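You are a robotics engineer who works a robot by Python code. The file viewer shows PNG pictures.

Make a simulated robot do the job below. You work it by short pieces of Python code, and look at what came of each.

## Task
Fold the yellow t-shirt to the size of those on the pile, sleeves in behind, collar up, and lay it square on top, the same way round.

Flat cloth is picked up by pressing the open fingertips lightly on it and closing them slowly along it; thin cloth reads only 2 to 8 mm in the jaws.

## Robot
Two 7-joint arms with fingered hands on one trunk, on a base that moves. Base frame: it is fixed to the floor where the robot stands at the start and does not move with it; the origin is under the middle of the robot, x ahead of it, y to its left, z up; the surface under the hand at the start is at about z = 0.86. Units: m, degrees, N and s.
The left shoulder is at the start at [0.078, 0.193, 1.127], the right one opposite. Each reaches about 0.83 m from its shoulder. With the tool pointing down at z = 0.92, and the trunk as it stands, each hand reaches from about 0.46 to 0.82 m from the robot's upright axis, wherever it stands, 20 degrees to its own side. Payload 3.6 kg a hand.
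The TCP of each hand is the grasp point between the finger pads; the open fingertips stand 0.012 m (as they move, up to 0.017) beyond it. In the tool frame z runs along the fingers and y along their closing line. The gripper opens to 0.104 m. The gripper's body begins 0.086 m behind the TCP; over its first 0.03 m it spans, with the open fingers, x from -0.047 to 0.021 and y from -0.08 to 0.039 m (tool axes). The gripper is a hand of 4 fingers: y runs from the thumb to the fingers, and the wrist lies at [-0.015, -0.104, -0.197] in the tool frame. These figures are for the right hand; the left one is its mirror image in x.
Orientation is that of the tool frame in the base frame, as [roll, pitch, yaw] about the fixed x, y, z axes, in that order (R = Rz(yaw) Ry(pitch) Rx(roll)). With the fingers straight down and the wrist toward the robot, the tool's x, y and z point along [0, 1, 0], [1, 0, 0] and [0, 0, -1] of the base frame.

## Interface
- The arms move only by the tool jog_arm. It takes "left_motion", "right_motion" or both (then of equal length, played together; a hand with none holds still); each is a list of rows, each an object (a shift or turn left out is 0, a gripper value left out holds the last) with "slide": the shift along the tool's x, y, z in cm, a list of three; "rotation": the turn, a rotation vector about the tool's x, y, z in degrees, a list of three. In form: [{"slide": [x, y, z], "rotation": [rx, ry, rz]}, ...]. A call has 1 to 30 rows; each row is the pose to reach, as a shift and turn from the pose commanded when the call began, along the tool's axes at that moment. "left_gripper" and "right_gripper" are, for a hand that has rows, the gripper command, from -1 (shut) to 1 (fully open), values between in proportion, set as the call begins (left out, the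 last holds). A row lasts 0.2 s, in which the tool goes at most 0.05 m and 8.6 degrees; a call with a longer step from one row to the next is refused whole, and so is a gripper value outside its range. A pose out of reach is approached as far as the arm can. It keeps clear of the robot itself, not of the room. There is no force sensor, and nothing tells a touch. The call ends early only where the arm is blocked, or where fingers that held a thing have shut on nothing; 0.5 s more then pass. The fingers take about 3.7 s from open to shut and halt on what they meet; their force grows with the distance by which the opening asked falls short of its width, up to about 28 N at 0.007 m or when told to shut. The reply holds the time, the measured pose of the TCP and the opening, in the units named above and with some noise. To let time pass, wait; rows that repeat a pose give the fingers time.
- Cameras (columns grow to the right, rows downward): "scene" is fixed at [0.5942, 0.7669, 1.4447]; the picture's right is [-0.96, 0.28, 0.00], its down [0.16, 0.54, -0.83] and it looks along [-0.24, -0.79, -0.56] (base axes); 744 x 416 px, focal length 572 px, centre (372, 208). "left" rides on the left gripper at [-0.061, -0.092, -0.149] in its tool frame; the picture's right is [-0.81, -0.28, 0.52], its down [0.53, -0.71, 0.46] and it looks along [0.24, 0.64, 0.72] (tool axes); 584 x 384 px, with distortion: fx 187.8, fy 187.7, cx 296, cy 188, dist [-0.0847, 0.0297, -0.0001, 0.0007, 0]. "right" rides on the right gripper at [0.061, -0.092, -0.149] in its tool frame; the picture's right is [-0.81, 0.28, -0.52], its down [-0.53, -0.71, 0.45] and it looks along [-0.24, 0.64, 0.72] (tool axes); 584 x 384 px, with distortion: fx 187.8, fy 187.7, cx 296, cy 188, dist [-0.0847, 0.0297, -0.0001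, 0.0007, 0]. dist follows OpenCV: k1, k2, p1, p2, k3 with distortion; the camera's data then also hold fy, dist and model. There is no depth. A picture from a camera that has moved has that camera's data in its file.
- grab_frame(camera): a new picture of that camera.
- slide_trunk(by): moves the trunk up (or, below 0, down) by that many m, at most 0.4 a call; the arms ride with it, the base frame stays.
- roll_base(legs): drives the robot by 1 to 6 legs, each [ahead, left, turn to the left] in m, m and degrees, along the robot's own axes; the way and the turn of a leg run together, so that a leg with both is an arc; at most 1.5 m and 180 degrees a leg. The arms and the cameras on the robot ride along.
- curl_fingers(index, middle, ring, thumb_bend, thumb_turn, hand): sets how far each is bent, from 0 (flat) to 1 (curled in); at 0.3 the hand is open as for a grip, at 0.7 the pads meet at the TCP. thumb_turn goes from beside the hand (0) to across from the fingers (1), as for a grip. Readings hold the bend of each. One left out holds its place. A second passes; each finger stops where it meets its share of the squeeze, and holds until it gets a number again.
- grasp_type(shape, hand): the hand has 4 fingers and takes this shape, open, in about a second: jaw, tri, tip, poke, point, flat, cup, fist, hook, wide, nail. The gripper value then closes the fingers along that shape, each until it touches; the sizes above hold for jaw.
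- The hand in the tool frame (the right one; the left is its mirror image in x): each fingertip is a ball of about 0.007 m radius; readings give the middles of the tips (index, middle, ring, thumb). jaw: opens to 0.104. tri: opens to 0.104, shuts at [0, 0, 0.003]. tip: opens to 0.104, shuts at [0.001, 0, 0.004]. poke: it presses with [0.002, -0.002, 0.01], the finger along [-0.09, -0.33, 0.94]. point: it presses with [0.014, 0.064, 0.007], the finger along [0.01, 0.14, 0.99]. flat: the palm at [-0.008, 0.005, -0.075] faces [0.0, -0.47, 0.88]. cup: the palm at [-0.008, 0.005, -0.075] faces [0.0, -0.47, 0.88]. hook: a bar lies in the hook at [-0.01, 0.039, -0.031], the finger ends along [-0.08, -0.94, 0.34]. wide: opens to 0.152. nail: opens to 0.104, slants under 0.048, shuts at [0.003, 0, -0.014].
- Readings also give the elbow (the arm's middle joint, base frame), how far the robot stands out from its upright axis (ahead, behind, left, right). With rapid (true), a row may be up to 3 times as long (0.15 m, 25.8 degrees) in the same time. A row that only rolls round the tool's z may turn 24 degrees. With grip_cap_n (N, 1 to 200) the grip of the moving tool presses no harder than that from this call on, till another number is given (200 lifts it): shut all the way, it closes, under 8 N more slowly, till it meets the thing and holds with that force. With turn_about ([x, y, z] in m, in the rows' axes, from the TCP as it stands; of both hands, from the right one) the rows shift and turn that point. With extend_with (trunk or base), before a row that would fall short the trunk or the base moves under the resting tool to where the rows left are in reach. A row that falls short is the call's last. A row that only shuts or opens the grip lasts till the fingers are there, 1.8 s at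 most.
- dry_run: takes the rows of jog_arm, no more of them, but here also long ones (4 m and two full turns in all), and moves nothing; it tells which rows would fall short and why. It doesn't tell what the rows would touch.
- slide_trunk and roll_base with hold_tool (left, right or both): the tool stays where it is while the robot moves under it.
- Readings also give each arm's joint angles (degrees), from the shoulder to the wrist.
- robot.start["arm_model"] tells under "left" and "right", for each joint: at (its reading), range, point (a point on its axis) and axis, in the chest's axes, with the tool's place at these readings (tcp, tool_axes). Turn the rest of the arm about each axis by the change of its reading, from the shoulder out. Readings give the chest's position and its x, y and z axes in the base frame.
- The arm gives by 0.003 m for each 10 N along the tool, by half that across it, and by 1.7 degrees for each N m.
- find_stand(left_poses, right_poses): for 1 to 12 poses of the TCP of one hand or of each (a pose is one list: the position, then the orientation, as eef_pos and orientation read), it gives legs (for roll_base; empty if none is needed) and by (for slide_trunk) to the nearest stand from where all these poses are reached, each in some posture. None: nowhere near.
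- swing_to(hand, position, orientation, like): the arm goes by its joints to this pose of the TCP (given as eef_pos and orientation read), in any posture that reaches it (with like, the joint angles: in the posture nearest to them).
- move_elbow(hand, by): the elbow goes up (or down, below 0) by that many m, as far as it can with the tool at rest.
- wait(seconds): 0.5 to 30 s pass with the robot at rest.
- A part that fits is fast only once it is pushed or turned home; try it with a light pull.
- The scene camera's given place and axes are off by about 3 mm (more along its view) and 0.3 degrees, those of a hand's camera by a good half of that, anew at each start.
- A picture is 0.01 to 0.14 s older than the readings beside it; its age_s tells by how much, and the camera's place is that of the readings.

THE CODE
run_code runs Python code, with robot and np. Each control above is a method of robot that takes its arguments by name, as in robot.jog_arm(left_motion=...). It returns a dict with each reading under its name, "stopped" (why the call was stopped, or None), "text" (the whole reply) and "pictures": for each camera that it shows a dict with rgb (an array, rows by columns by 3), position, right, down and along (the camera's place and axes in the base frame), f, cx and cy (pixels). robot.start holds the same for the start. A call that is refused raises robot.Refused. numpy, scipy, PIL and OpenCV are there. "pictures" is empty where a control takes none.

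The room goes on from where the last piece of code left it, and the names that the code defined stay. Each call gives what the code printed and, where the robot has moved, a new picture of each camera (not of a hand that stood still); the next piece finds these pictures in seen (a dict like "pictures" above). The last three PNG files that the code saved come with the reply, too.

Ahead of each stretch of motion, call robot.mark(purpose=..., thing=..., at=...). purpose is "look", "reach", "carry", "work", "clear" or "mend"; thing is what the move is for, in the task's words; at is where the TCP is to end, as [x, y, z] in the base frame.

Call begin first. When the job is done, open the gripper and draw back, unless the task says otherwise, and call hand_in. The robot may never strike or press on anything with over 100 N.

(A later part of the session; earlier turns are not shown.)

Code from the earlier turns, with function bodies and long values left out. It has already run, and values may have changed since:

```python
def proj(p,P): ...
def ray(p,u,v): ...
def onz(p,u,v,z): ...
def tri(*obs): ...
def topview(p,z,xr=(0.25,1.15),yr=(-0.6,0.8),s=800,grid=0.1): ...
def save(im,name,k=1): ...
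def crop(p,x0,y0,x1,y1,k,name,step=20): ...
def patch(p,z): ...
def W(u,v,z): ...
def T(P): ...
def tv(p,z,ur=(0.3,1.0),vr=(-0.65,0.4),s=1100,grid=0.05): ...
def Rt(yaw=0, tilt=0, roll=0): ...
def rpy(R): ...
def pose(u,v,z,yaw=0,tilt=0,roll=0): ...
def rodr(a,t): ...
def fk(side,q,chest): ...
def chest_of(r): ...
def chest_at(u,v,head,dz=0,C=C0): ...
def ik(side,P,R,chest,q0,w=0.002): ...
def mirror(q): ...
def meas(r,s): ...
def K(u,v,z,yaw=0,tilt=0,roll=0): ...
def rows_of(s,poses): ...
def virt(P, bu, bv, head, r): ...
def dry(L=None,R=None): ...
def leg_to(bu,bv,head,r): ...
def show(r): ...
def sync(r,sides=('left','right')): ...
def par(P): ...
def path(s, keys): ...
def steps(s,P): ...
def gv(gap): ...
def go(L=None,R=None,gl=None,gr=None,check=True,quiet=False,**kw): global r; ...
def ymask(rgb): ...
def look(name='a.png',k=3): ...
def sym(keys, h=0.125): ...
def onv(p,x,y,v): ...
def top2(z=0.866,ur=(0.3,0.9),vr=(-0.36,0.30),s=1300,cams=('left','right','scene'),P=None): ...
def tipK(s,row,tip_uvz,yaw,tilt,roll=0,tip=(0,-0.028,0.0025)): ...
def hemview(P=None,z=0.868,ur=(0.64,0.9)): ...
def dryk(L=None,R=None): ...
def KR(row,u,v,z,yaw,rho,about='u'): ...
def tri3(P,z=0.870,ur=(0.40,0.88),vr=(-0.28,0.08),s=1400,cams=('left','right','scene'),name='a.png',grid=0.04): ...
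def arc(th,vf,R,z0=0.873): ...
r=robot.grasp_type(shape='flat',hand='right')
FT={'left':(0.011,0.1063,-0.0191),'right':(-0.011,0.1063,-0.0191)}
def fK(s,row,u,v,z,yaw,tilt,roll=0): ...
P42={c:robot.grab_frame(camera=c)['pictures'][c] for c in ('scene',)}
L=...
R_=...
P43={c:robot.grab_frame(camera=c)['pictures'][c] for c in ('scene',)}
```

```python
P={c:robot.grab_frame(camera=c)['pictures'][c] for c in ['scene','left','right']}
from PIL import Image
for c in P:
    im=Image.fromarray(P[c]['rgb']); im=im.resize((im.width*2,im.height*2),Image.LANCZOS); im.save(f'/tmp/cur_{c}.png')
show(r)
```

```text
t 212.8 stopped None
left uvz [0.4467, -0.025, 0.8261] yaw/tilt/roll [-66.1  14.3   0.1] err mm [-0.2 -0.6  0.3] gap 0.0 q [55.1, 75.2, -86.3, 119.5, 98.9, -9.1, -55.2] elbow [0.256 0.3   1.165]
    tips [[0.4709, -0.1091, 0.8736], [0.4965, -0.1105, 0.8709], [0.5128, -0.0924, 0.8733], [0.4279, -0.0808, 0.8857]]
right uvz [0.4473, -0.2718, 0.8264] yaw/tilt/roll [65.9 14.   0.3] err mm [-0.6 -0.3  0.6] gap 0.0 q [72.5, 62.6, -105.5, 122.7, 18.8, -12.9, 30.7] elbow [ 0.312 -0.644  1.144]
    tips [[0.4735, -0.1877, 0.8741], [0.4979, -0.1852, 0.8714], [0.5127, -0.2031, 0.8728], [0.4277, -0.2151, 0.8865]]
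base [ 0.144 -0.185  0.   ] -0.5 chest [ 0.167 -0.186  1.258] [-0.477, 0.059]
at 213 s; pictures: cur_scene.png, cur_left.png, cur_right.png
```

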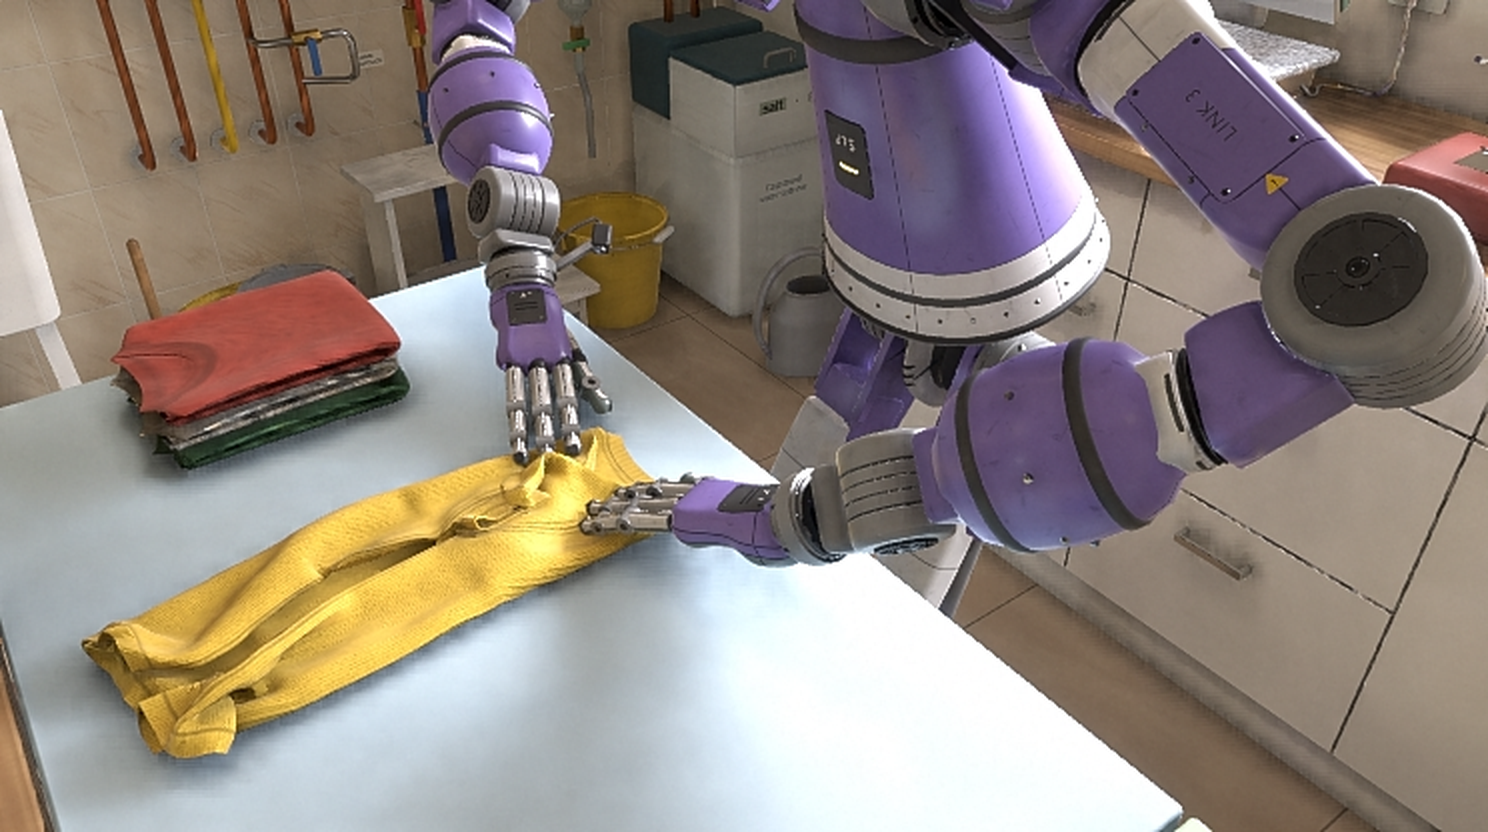

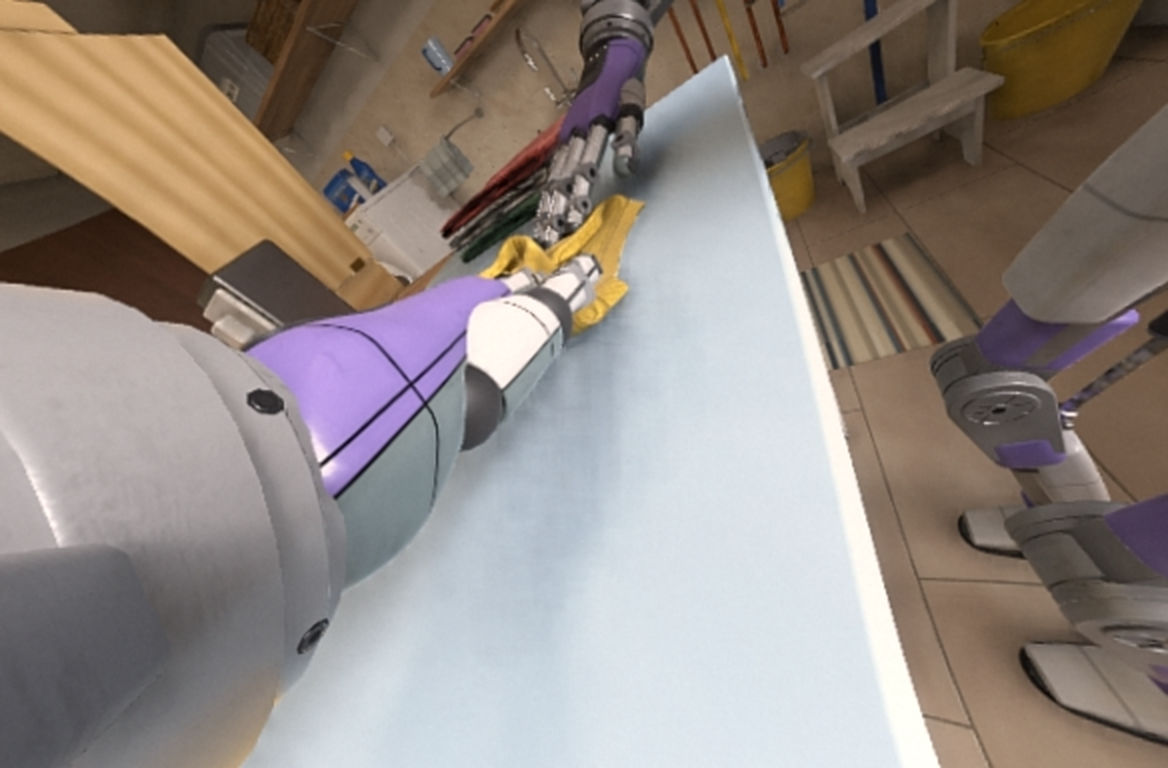

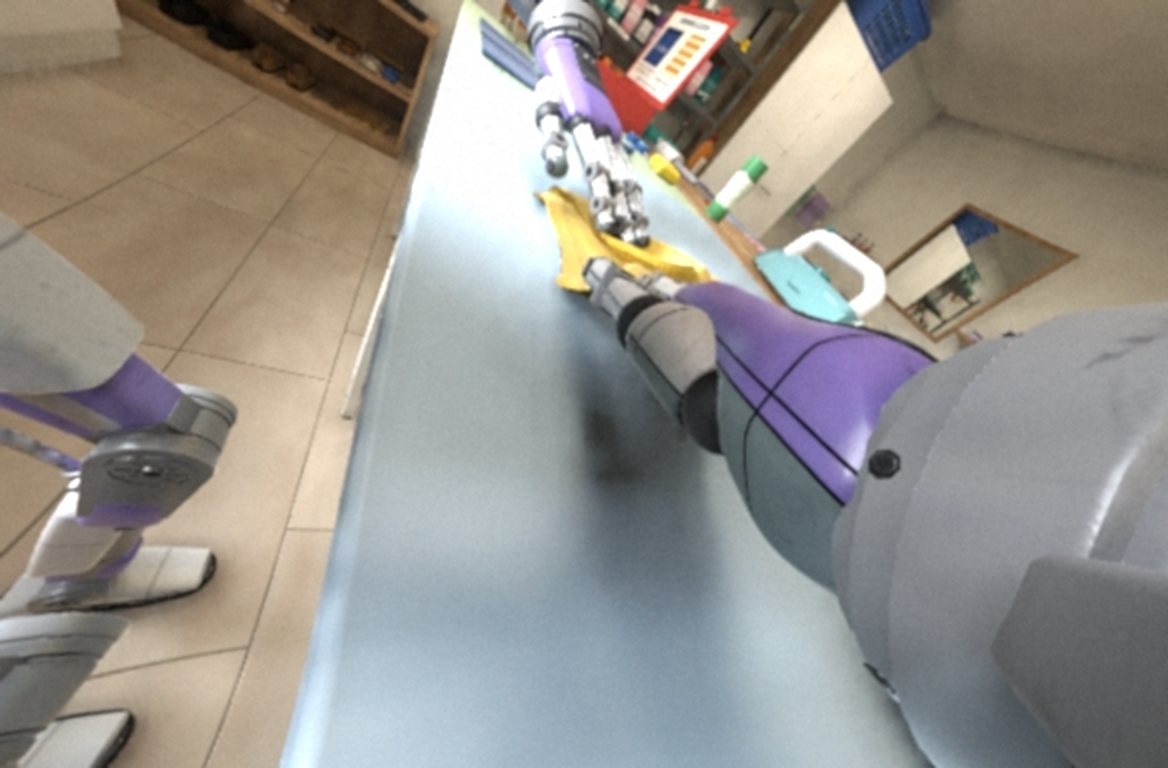

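```python
print(FT)
crop(P['scene'],200,190,350,300,8,'a.png',10)
crop(P['scene'],30,200,340,390,5,'b.png',20)
save(tv(P['scene'],0.868,ur=(0.36,0.90),vr=(-0.60,0.06),s=1600,grid=0.04),'c.png')
```

```text
{'left': (0.011, 0.1063, -0.0191), 'right': (-0.011, 0.1063, -0.0191)}
at 213 s; pictures: a.png, b.png, c.png
```

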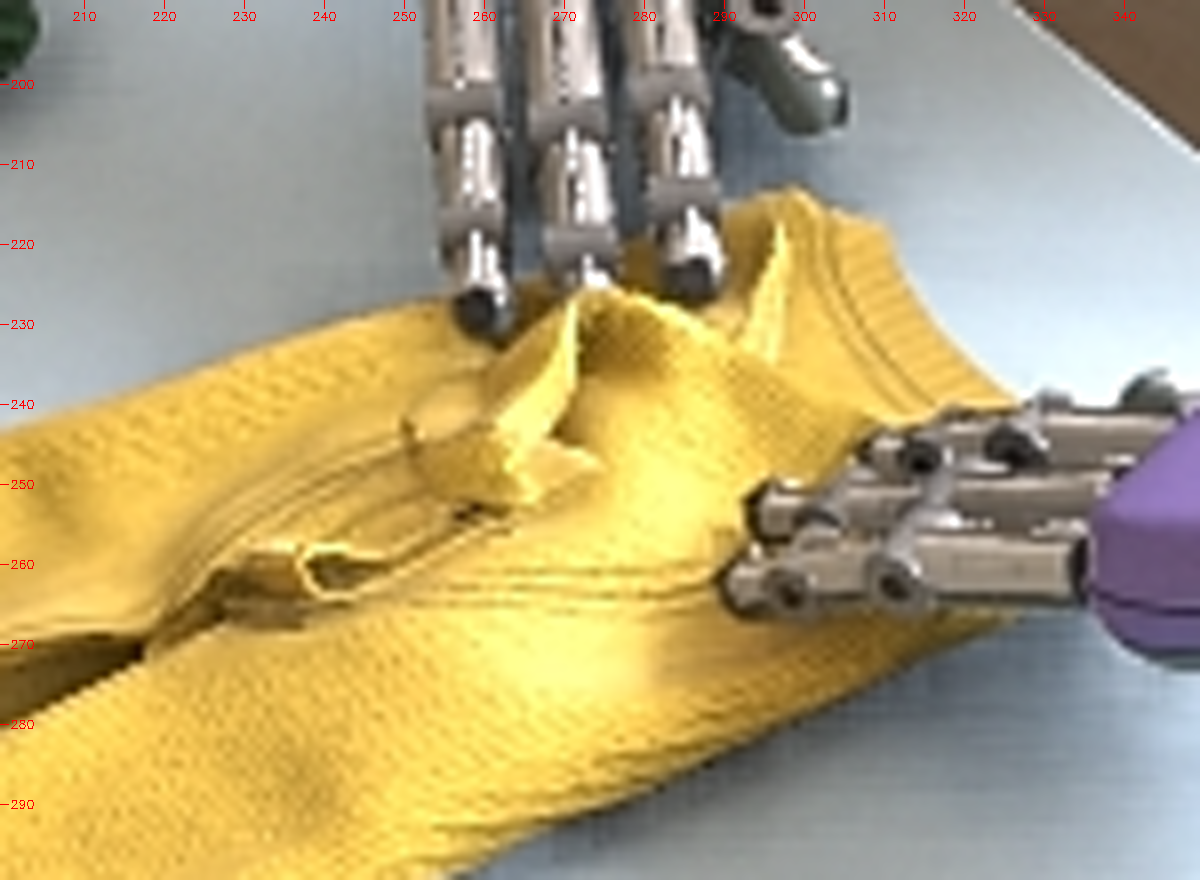

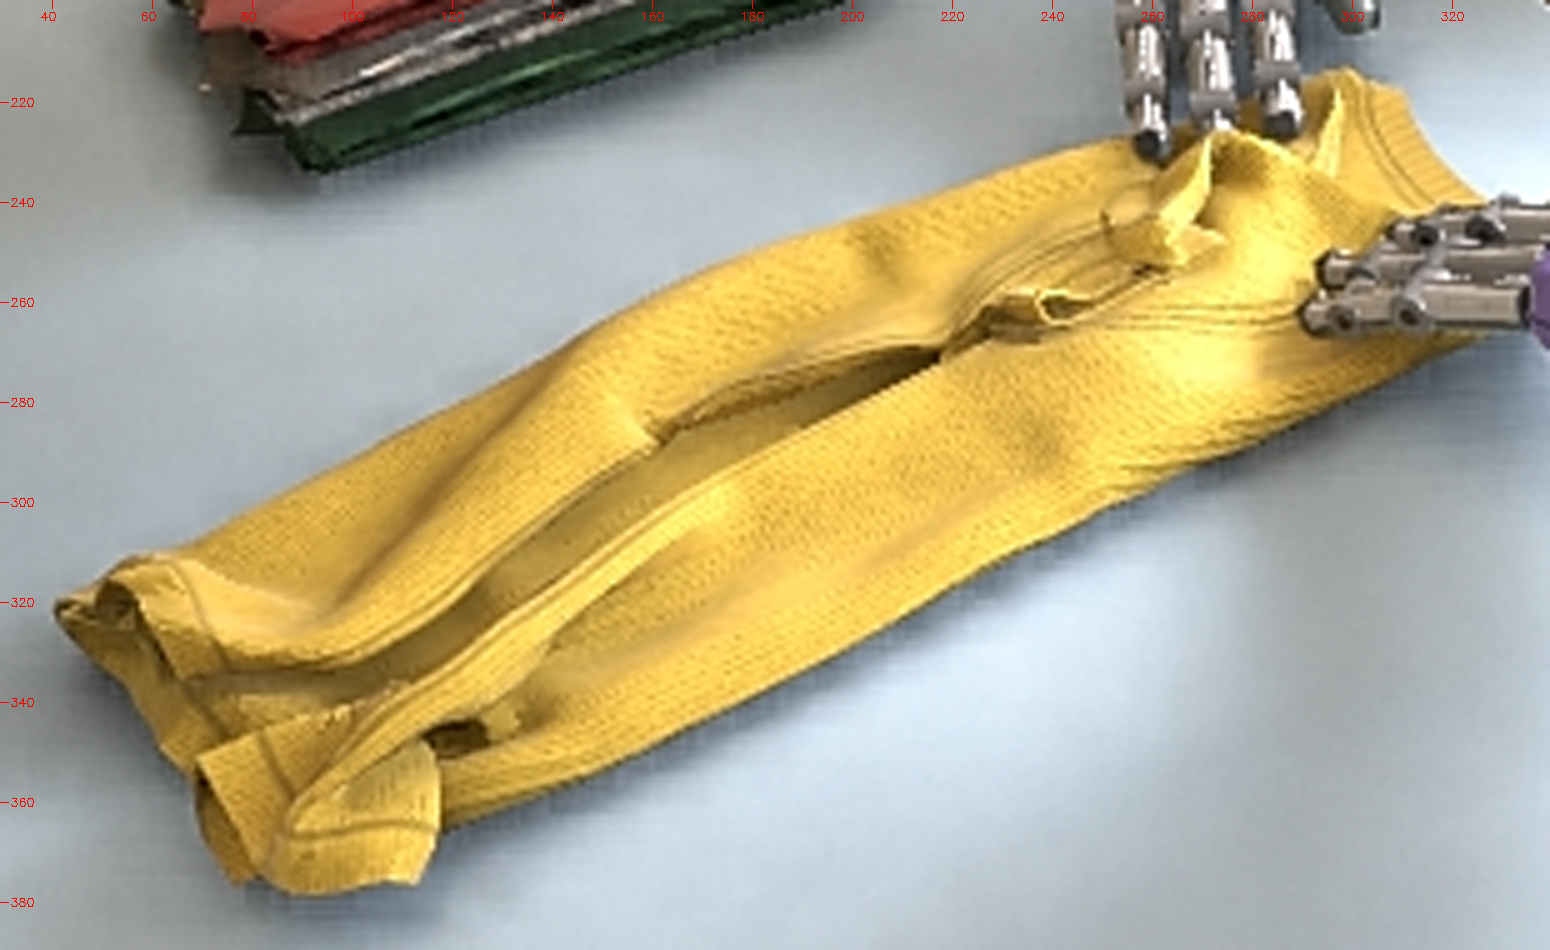

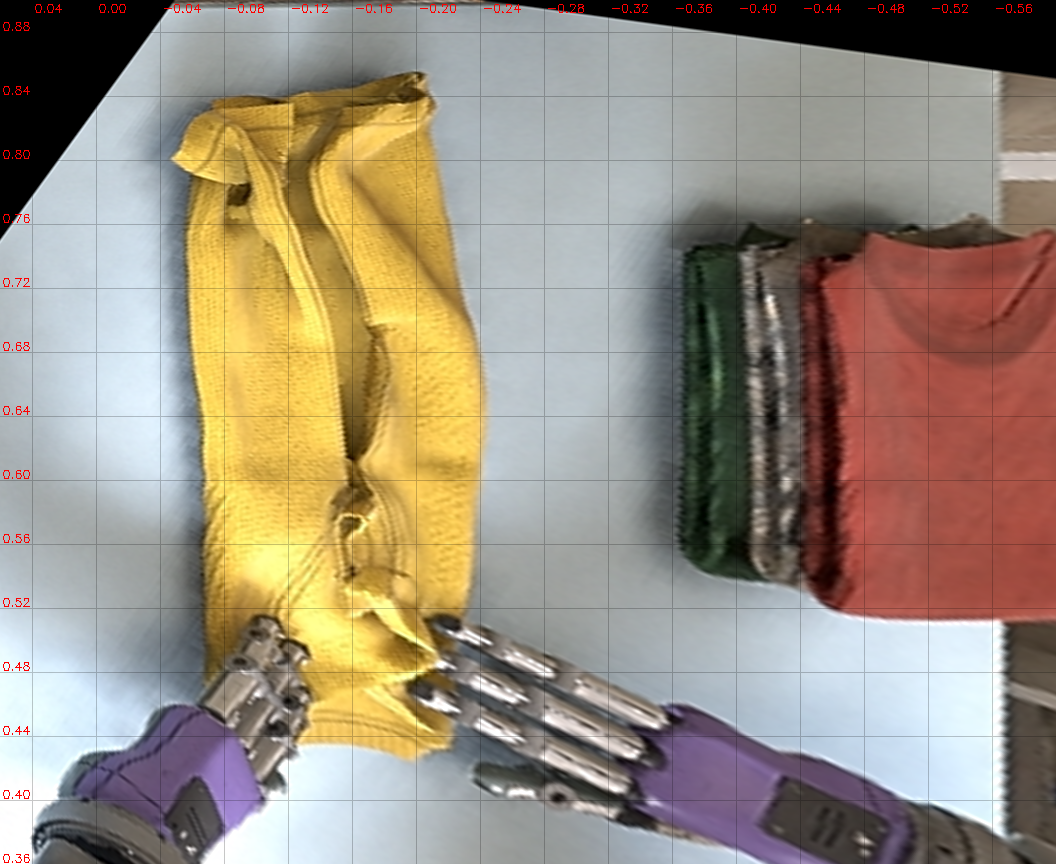

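```python
robot.mark(purpose="work",thing="yellow t-shirt (smooth the shoulder folds out to the pile's width)",at=[float(x) for x in W(0.442,-0.31,0.824)])
L=[fK('left',2,0.497,-0.110,0.8685,-66,14),fK('left',4,0.497,-0.108,0.8685,-66,14),fK('left',12,0.495,-0.094,0.8685,-66,14)]
R=[fK('right',2,0.498,-0.186,0.8685,66,14),fK('right',4,0.497,-0.191,0.8685,66,14),fK('right',12,0.492,-0.223,0.8685,66,14)]
go(L,R)
P={c:robot.grab_frame(camera=c)['pictures'][c] for c in ['scene','left','right']}
crop(P['scene'],200,190,350,300,8,'a.png',10)
save(tv(P['scene'],0.868,ur=(0.36,0.90),vr=(-0.40,0.06),s=1600,grid=0.04),'c.png')
```

```text
t 216.4 stopped None
left uvz [0.4446, -0.0083, 0.8247] yaw/tilt/roll [-66.2  14.5   0.2] err mm [-0.2  0.2  0.4] gap 0.0 q [47.7, 76.9, -78.6, 118.2, 114.6, -11.2, -72.3] elbow [0.243 0.303 1.168]
    tips [[0.4693, -0.0934, 0.8729], [0.4943, -0.0936, 0.8698], [0.5107, -0.0755, 0.8722], [0.4257, -0.0639, 0.8844]]
right uvz [0.4412, -0.3086, 0.8248] yaw/tilt/roll [65.9 13.9  0.3] err mm [-0.7 -0.   0.5] gap 0.0 q [77.0, 68.0, -111.7, 122.0, 21.1, -6.4, 27.4] elbow [ 0.296 -0.659  1.166]
    tips [[0.4674, -0.2244, 0.8724], [0.4903, -0.2224, 0.8694], [0.507, -0.2407, 0.8709], [0.4216, -0.2518, 0.8848]]
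base [ 0.144 -0.185  0.   ] -0.5 chest [ 0.167 -0.186  1.258] [-0.477, 0.059]
at 216 s; pictures: scene, right, left, a.png, c.png
```

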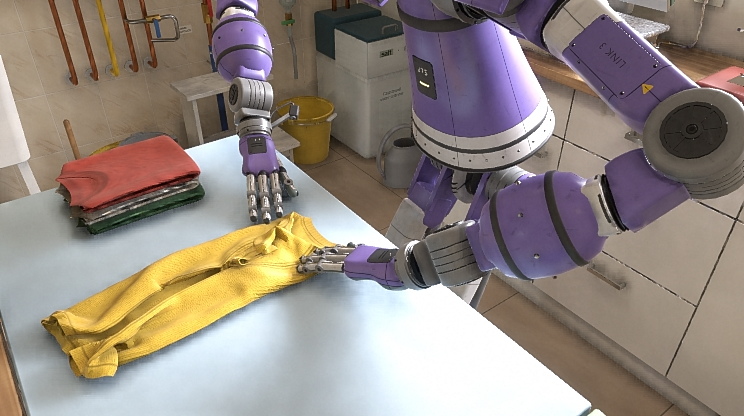

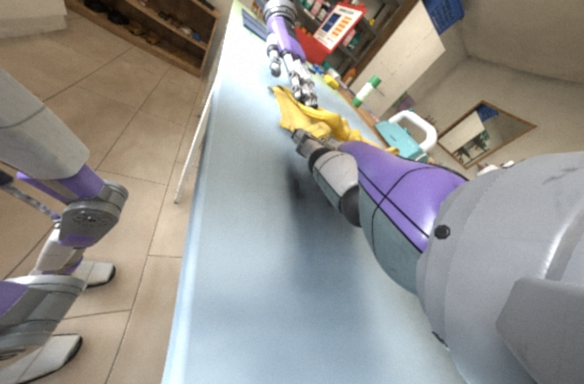

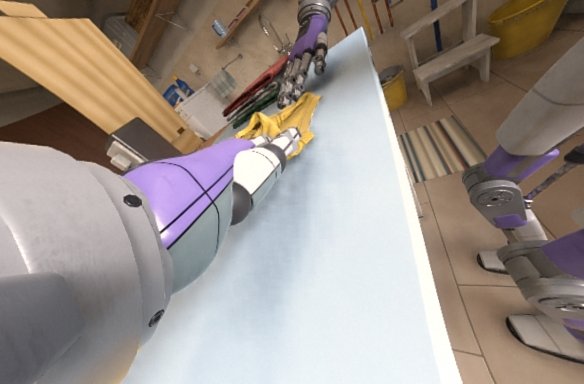

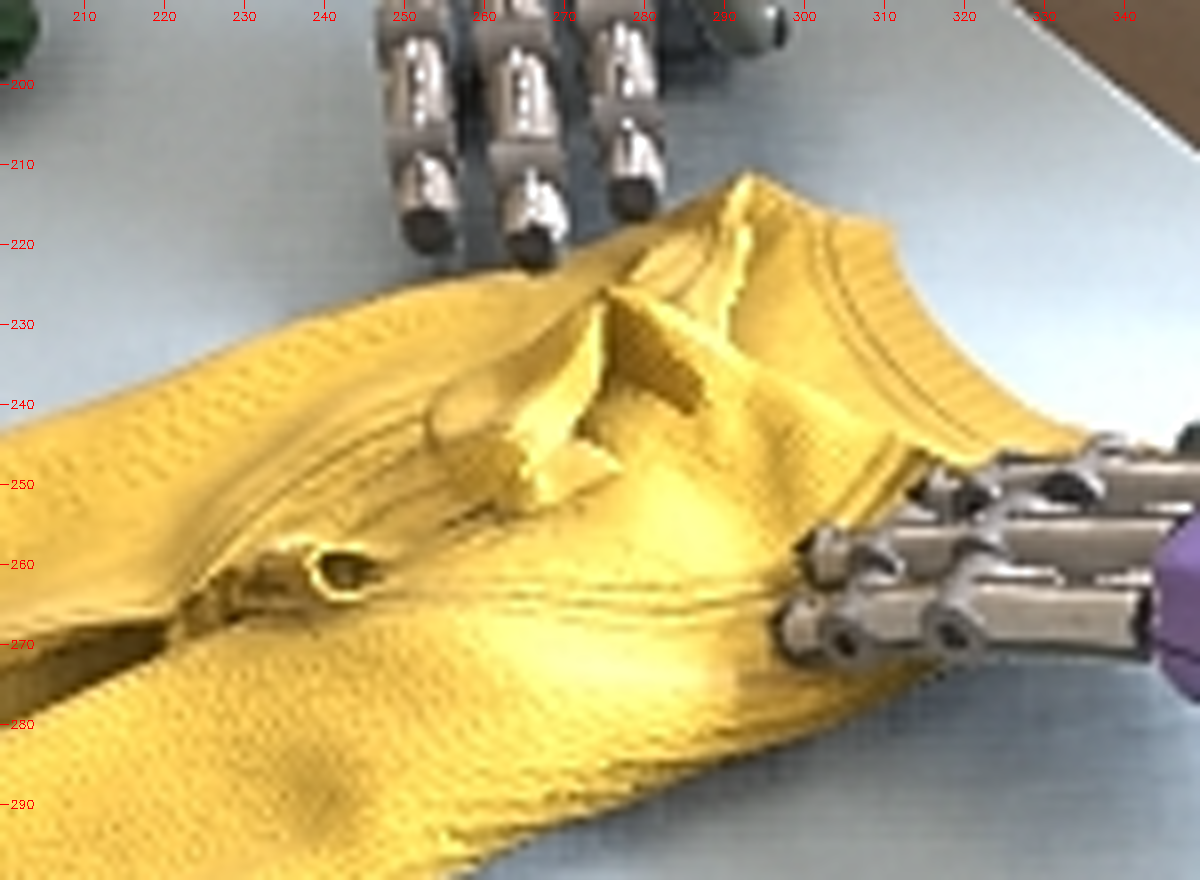

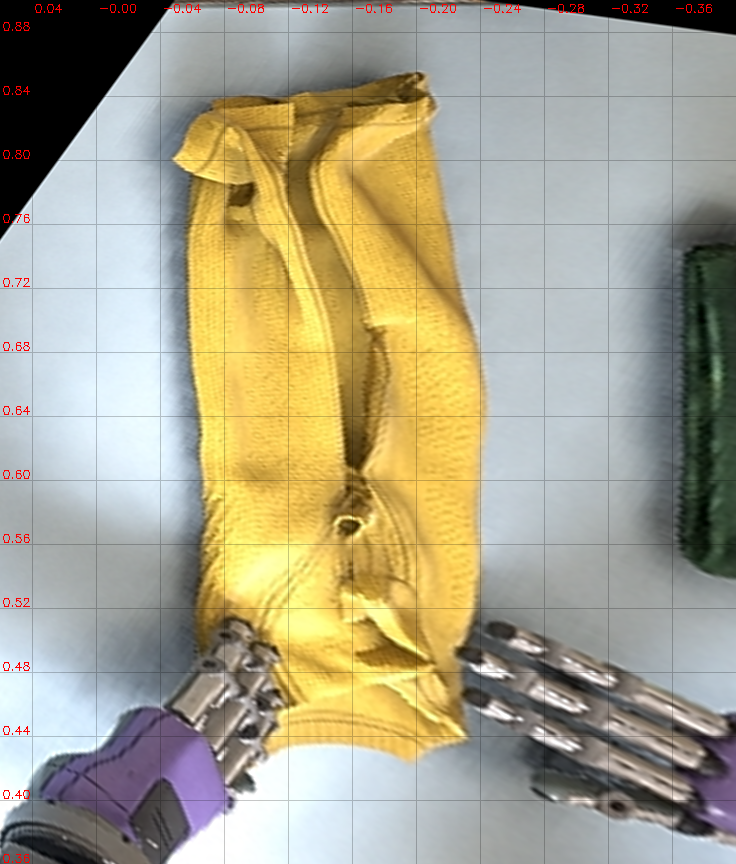

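```python
for yaw in (30,40,50):
  for (u,z,tilt) in [(0.447,0.871,-2.7),(0.447,0.871,10),(0.50,1.07,0),(0.77,0.90,-10),(0.77,0.90,-25),(0.85,0.90,0)]:
    a=dryk([(u,-0.083,z,-yaw,tilt)],[(u,-0.203,z,yaw,tilt)])
    print(yaw,u,z,tilt,a[:260].replace('\n',' '))
```

```text
30 0.447 0.871 -2.7 every row is in reach 
30 0.447 0.871 10 every row is in reach 
30 0.5 1.07 0 left hand would fall short: row 1 (row 1: joint 4 at its end (1 is at the shoulder); short by 0.11 m and 16.0 degrees; the last pose is in reach with the trunk moved by 0.05 m; with extend_with the robot looks for a place from which the rows are in reach) righ
30 0.77 0.9 -10 every row is in reach 
30 0.77 0.9 -25 right hand would fall short: row 1 (row 1: the arm is stretched; short by 0.013 m and 2.0 degrees; the last pose is in reach with the trunk moved by -0.05 m; with extend_with the robot looks for a place from which the rows are in reach) 
30 0.85 0.9 0 right hand would fall short: row 1 (row 1: the arm is stretched; short by 0.011 m and 1.0 degrees; the last pose is in reach with the trunk moved by -0.15 m; with extend_with the robot looks for a place from which the rows are in reach) 
40 0.447 0.871 -2.7 every row is in reach 
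40 0.447 0.871 10 every row is in reach 
40 0.5 1.07 0 left hand would fall short: row 1 (row 1: joint 4 at its end (1 is at the shoulder); short by 0.077 m and 9.0 degrees; another posture of the arm reaches the last pose; with extend_with the robot looks for a place from which the rows are in reach) 
40 0.77 0.9 -10 every row is in reach 
40 0.77 0.9 -25 right hand would fall short: row 1 (row 1: the arm is stretched; short by 0.015 m and 2.0 degrees; the last pose is in reach with the trunk moved by -0.05 m; with extend_with the robot looks for a place from which the rows are in reach) 
40 0.85 0.9 0 left hand would fall short: row 1 (row 1: the arm is stretched; short by 0.01 m and 1.0 degrees; the last pose is in reach with the trunk moved by -0.15 m; with extend_with the robot looks for a place from which the rows are in reach) right hand would fall sho
50 0.447 0.871 -2.7 every row is in reach 
50 0.447 0.871 10 every row is in reach 
50 0.5 1.07 0 every row is in reach 
50 0.77 0.9 -10 every row is in reach 
50 0.77 0.9 -25 right hand would fall short: row 1 (row 1: the arm is stretched; short by 0.018 m and 2.0 degrees; the last pose is in reach with the trunk moved by -0.05 m; with extend_with the robot looks for a place from which the rows are in reach) 
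50 0.85 0.9 0 left hand would fall short: row 1 (row 1: the arm is stretched; short by 0.026 m and 1.0 degrees; the last pose is in reach with the trunk moved by -0.05 m; with extend_with the robot looks for a place from which the rows are in reach) right hand would fall sh
at 216 s; pictures: scene
```

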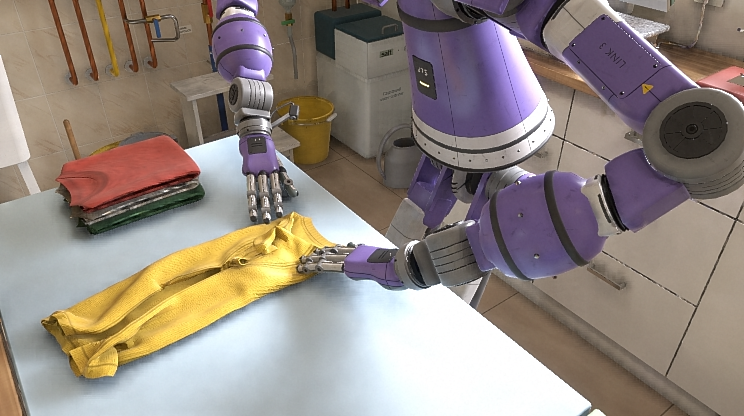

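```python
robot.mark(purpose="reach",thing="yellow t-shirt (shoulder corners, for the half fold)",at=[float(x) for x in W(0.46,-0.245,0.96)])
L=[(3,0.445,-0.008,0.865,-65,13),(9,0.462,-0.035,0.96,-45,0)]
R=[(3,0.442,-0.308,0.865,65,13),(9,0.462,-0.250,0.96,45,0)]
go(L,R)
P={c:robot.grab_frame(camera=c)['pictures'][c] for c in ['scene','left','right']}
tri3(P,z=0.868,ur=(0.38,0.90),vr=(-0.30,0.04),s=1500)
crop(P['scene'],30,200,360,390,5,'b.png',20)
```

```text
NOT MOVED: left hand would fall short: row 8, 9 (row 8: joint 4 at its end (1 is at the shoulder); short by 0.007 m and 2.0 degrees; the last pose is in reach with the trunk moved by 0.05 m; with extend_with the robot looks for a place from which the rows are in reach)
right hand would fall short: row 8, 9 (row 8: joint 4 at its end (1 is at the shoulder); short by 0.018 m and 4.0 degrees; the last pose is in reach with the trunk moved by 0.05 m; with extend_with the robot looks for a place from which the rows are in reach)
at 216 s; pictures: scene, a.png, b.png
```

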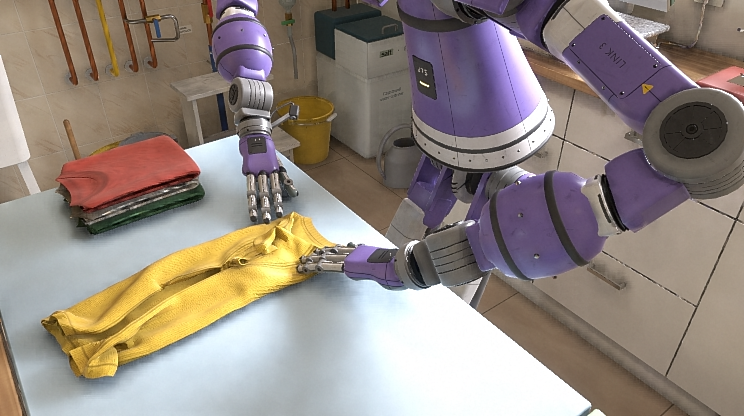

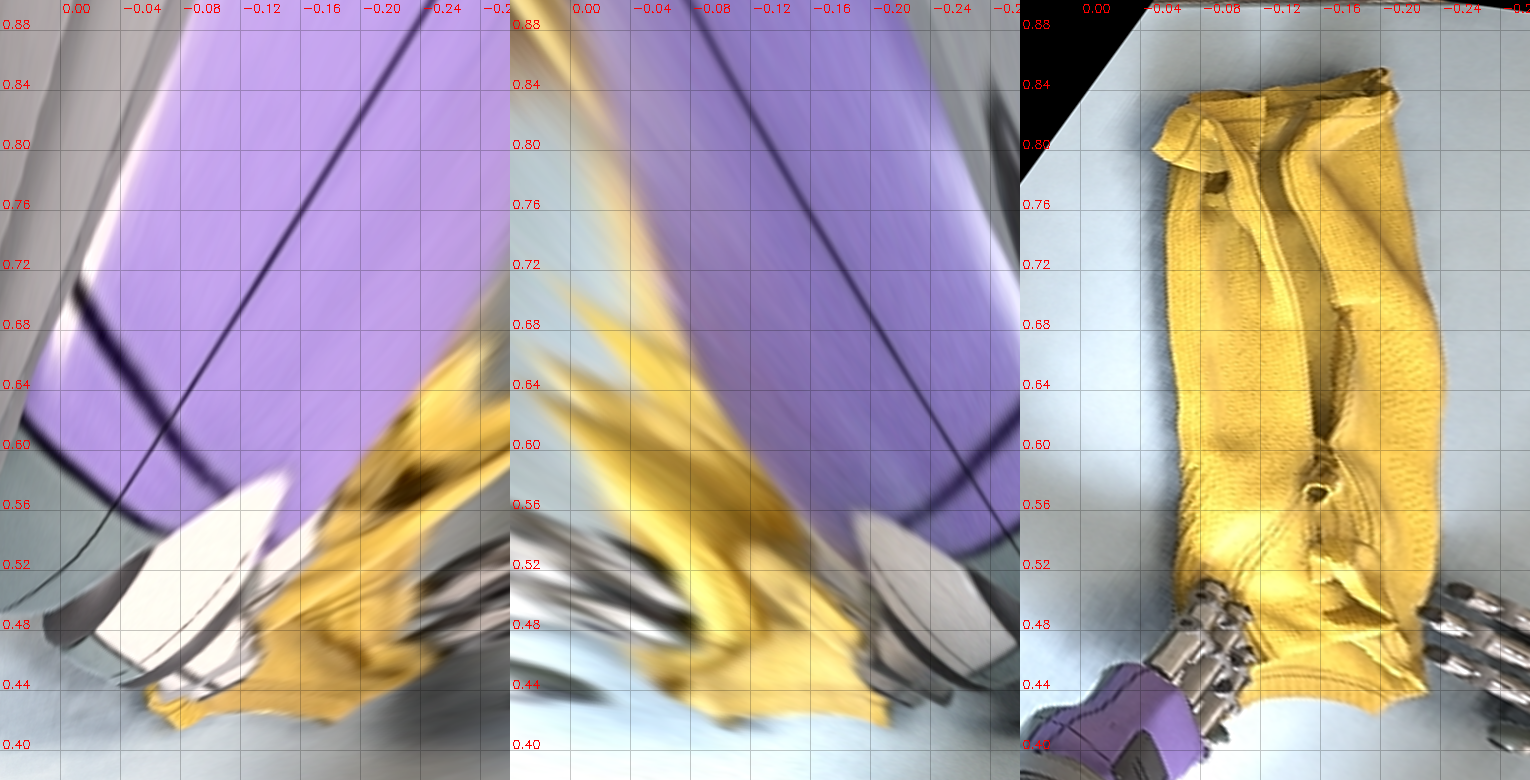

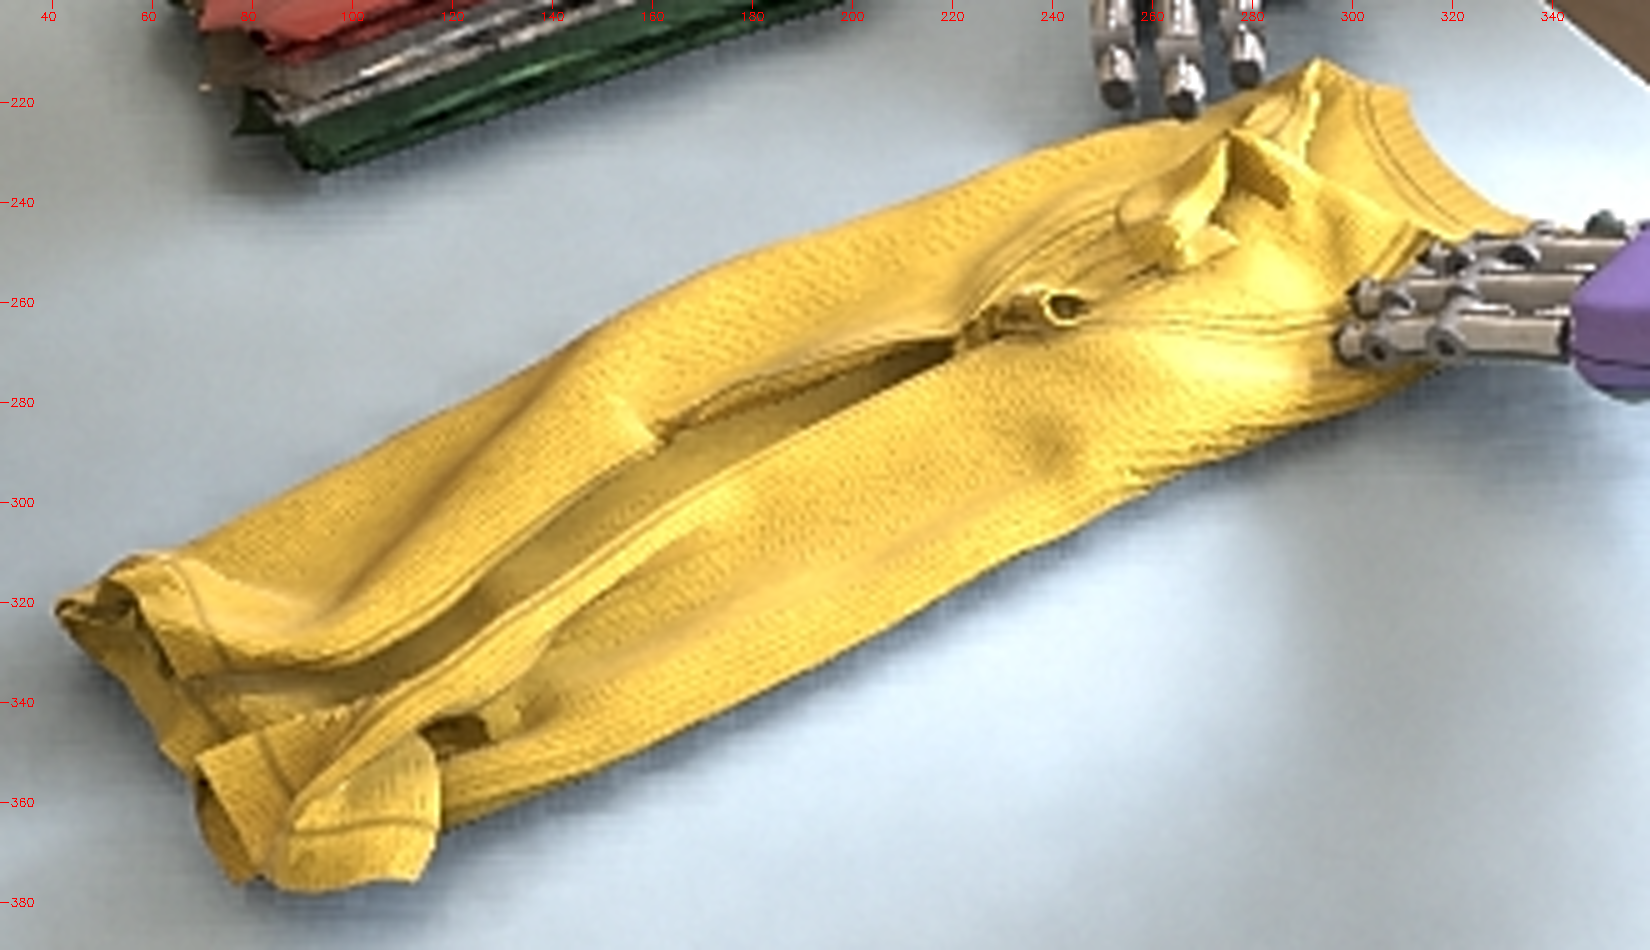

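```python
L=[(3,0.447,-0.008,0.865,-66,12),(9,0.475,-0.02,0.945,-58,0)]
R=[(3,0.444,-0.308,0.865,66,12),(9,0.475,-0.275,0.945,58,0)]
robot.mark(purpose="reach",thing="yellow t-shirt (shoulder corners, for the half fold)",at=[float(x) for x in W(0.475,-0.275,0.945)])
go(L,R)
P={c:robot.grab_frame(camera=c)['pictures'][c] for c in ['scene','left','right']}
tri3(P,z=0.868,ur=(0.38,0.90),vr=(-0.30,0.04),s=1500)
crop(P['scene'],30,200,360,390,5,'b.png',20)
```

```text
t 218.7 stopped None
left uvz [0.4749, -0.019, 0.945] yaw/tilt/roll [-58.    0.2   0.2] err mm [-0.1  1.   0. ] gap 0.0 q [69.0, 78.9, -72.5, 136.9, 67.1, -43.1, 1.8] elbow [0.263 0.307 1.201]
    tips [[0.5155, -0.1066, 0.97], [0.5408, -0.103, 0.9658], [0.5546, -0.0839, 0.9693], [0.4712, -0.0881, 0.9922]]
right uvz [0.4742, -0.2747, 0.9453] yaw/tilt/roll [58.2 -0.   0.2] err mm [-0.8  0.3  0.3] gap 0.0 q [113.4, 58.4, -120.8, 138.0, 47.3, -38.0, 37.9] elbow [ 0.368 -0.633  1.249]
    tips [[0.5161, -0.1873, 0.9704], [0.5385, -0.1893, 0.9649], [0.553, -0.2091, 0.9688], [0.4693, -0.2046, 0.9929]]
base [ 0.144 -0.185  0.   ] -0.5 chest [ 0.168 -0.186  1.258] [-0.477, 0.059]
at 219 s; pictures: scene, right, left, a.png, b.png
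```

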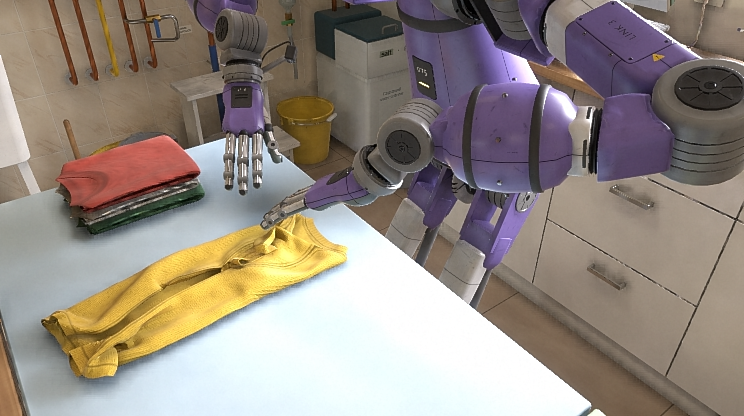

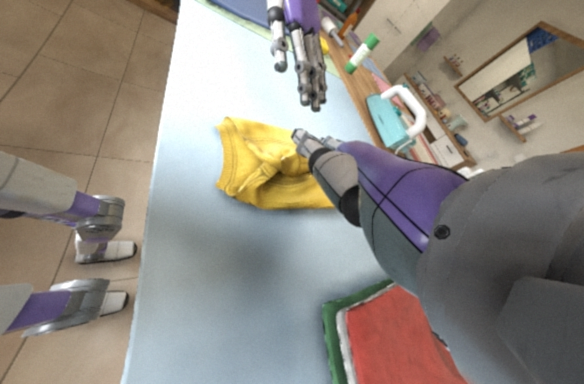

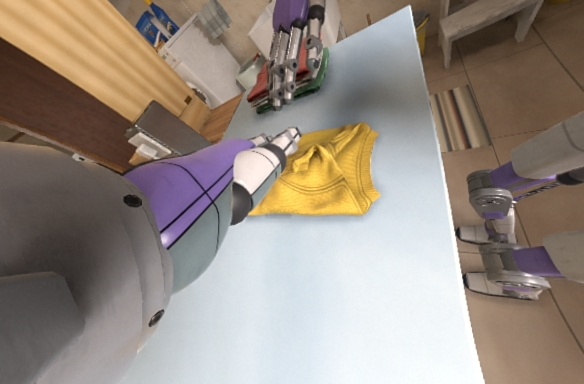

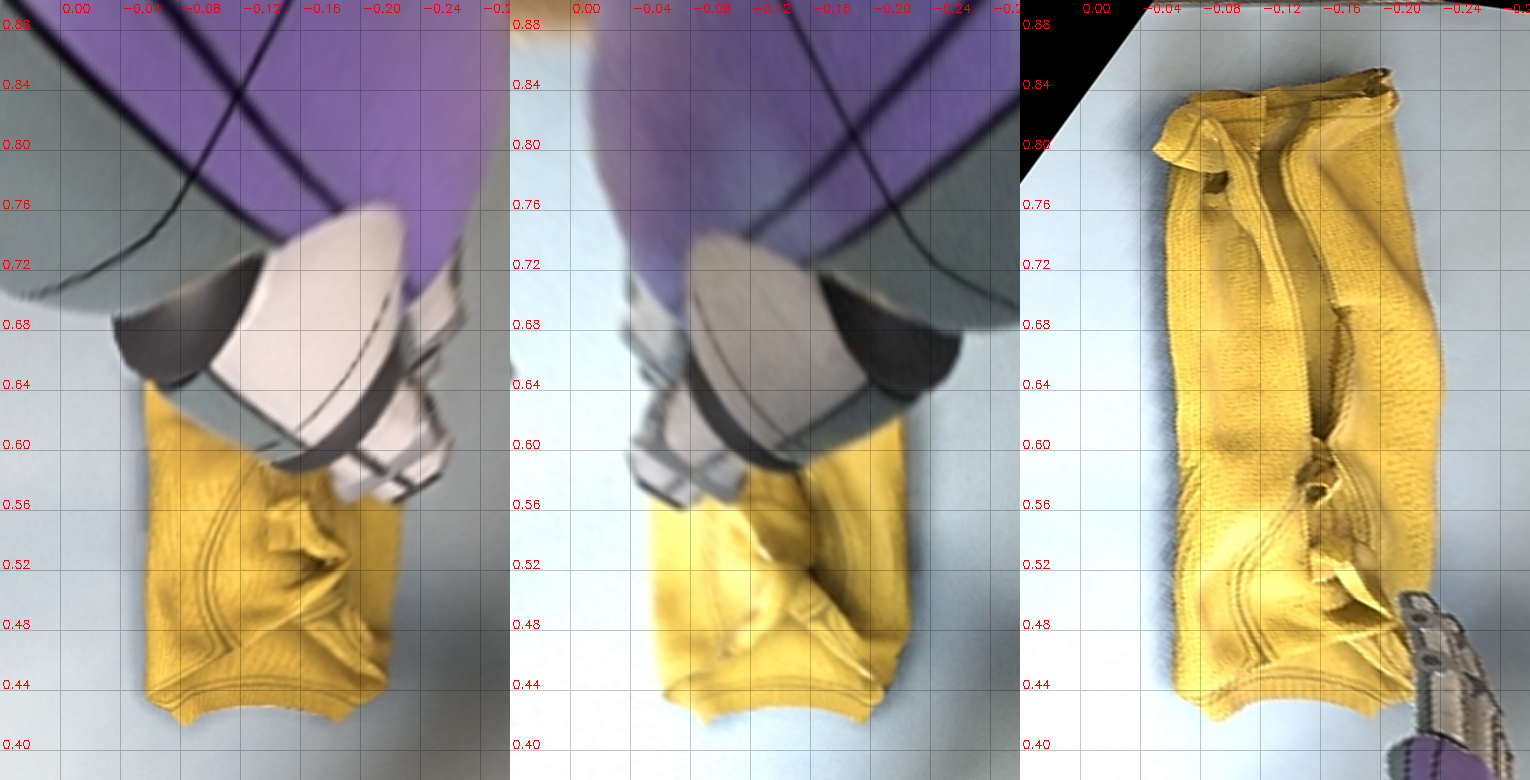

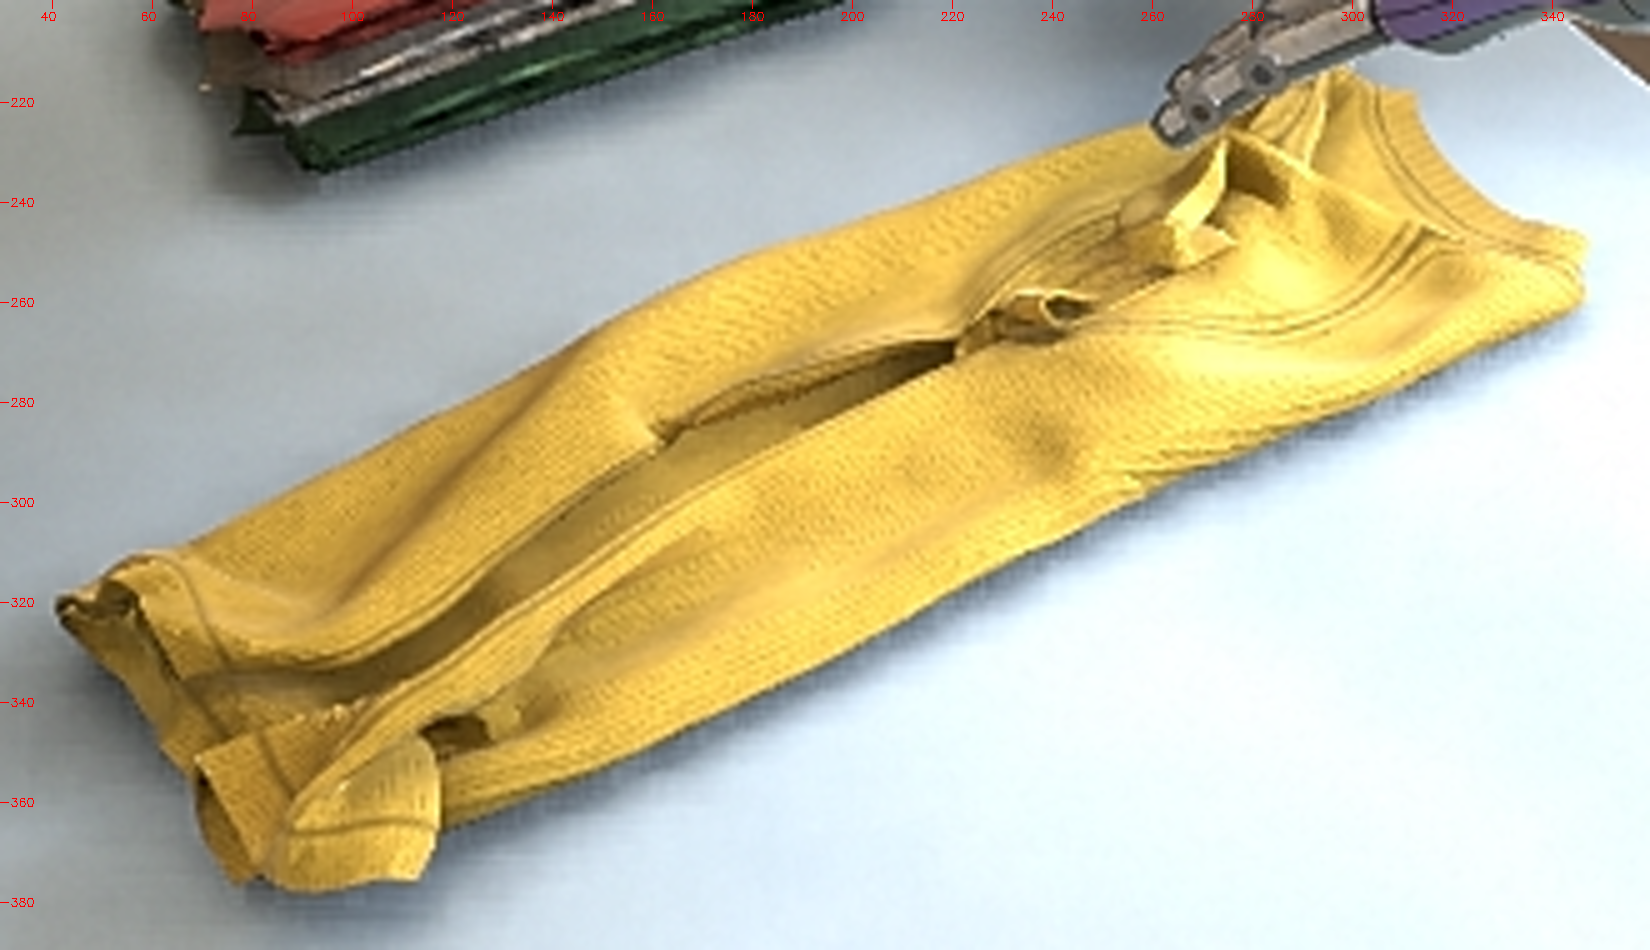

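```python
robot.mark(purpose="reach",thing="yellow t-shirt (shoulder corners, for the half fold)",at=[float(x) for x in W(0.457,-0.193,0.871)])
print(dryk([(0.455,-0.079,0.895,-28,-2.7),(0.455,-0.079,0.8707,-28,-2.7)],[(0.458,-0.192,0.895,28,-2.7),(0.458,-0.192,0.8707,28,-2.7)]))
# the arc
def arc(side,v0,v1,angs,yaw,uf=0.639,rad=0.174,z0=0.872):
    out=[]
    for i,a in enumerate(angs):
        rho=np.interp(a,[0,60,100,170],[0,6,10,25])
        k=KR(0,uf-rad*np.cos(np.radians(a)),v0+(v1-v0)*a/180,z0+rad*np.sin(np.radians(a)),yaw,rho,about='v')
        out.append(k[1:])
    return out
angs=[10,20,30,45,60,75,90,105,120,135,150,165,172]
print(dryk([(0.455,-0.079,0.8707,-28,-2.7)]+arc('left',-0.079,-0.071,angs,-28),[(0.458,-0.192,0.8707,28,-2.7)]+arc('right',-0.192,-0.184,angs,28)))
```

```text
every row is in reach

left hand would fall short: row 13, 14 (row 13: the arm is stretched; short by 0.037 m and 3.0 degrees; the last pose is in reach with the trunk moved by -0.1 m; with extend_with the robot looks for a place from which the rows are in reach)
right hand would fall short: row 12, 13, 14 (row 12: the arm is stretched; short by 0.012 m and 1.0 degrees; the last pose is in reach with the trunk moved by -0.25 m; with extend_with the robot looks for a place from which the rows are in reach)
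at 219 s; pictures: scene
```

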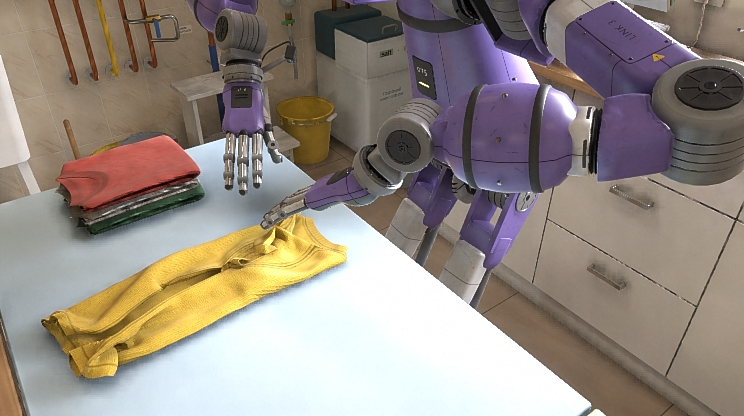

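```python
robot.grasp_type(shape='jaw',hand='left'); r=robot.grasp_type(shape='jaw',hand='right')
L=[(7,0.462,-0.060,0.915,-38,-2),(12,0.455,-0.079,0.892,-28,-2.7)]
R=[(7,0.464,-0.220,0.915,38,-2),(12,0.458,-0.192,0.892,28,-2.7)]
print(steps('left',path('left',L)),steps('right',path('right',R)))
go(L,R,0.034,0.034)
P={c:robot.grab_frame(camera=c)['pictures'][c] for c in ['scene','left','right']}
tri3(P,z=0.868,ur=(0.38,0.60),vr=(-0.26,-0.02),s=2200,grid=0.02)
look('b.png',4)
```

```text
(np.float64(0.01), 3.8) (np.float64(0.012), 3.8)
t 224.2 stopped None
left uvz [0.4551, -0.0785, 0.8921] yaw/tilt/roll [-27.8  -2.8  -0.1] err mm [0.1 0.5 0.1] gap 0.0324 q [57.7, 59.5, -76.7, 142.7, 20.9, -70.3, 57.8] elbow [0.309 0.26  1.112]
    tips [[0.4729, -0.0951, 0.887], [0.4811, -0.0801, 0.8867], [0.4893, -0.0662, 0.8903], [0.4329, -0.0668, 0.8906]]
right uvz [0.4577, -0.1923, 0.8923] yaw/tilt/roll [28.1 -2.7  0.2] err mm [-0.3 -0.3  0.3] gap 0.0327 q [90.8, 32.8, -110.1, 135.4, 22.6, -76.7, 86.3] elbow [ 0.442 -0.527  1.154]
    tips [[0.4756, -0.1752, 0.8868], [0.4837, -0.1909, 0.8875], [0.4928, -0.2045, 0.8916], [0.4352, -0.2042, 0.8903]]
base [ 0.144 -0.185  0.   ] -0.5 chest [ 0.167 -0.186  1.258] [-0.477, 0.059]
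at 224 s; pictures: scene, right, left, a.png, b.png
```

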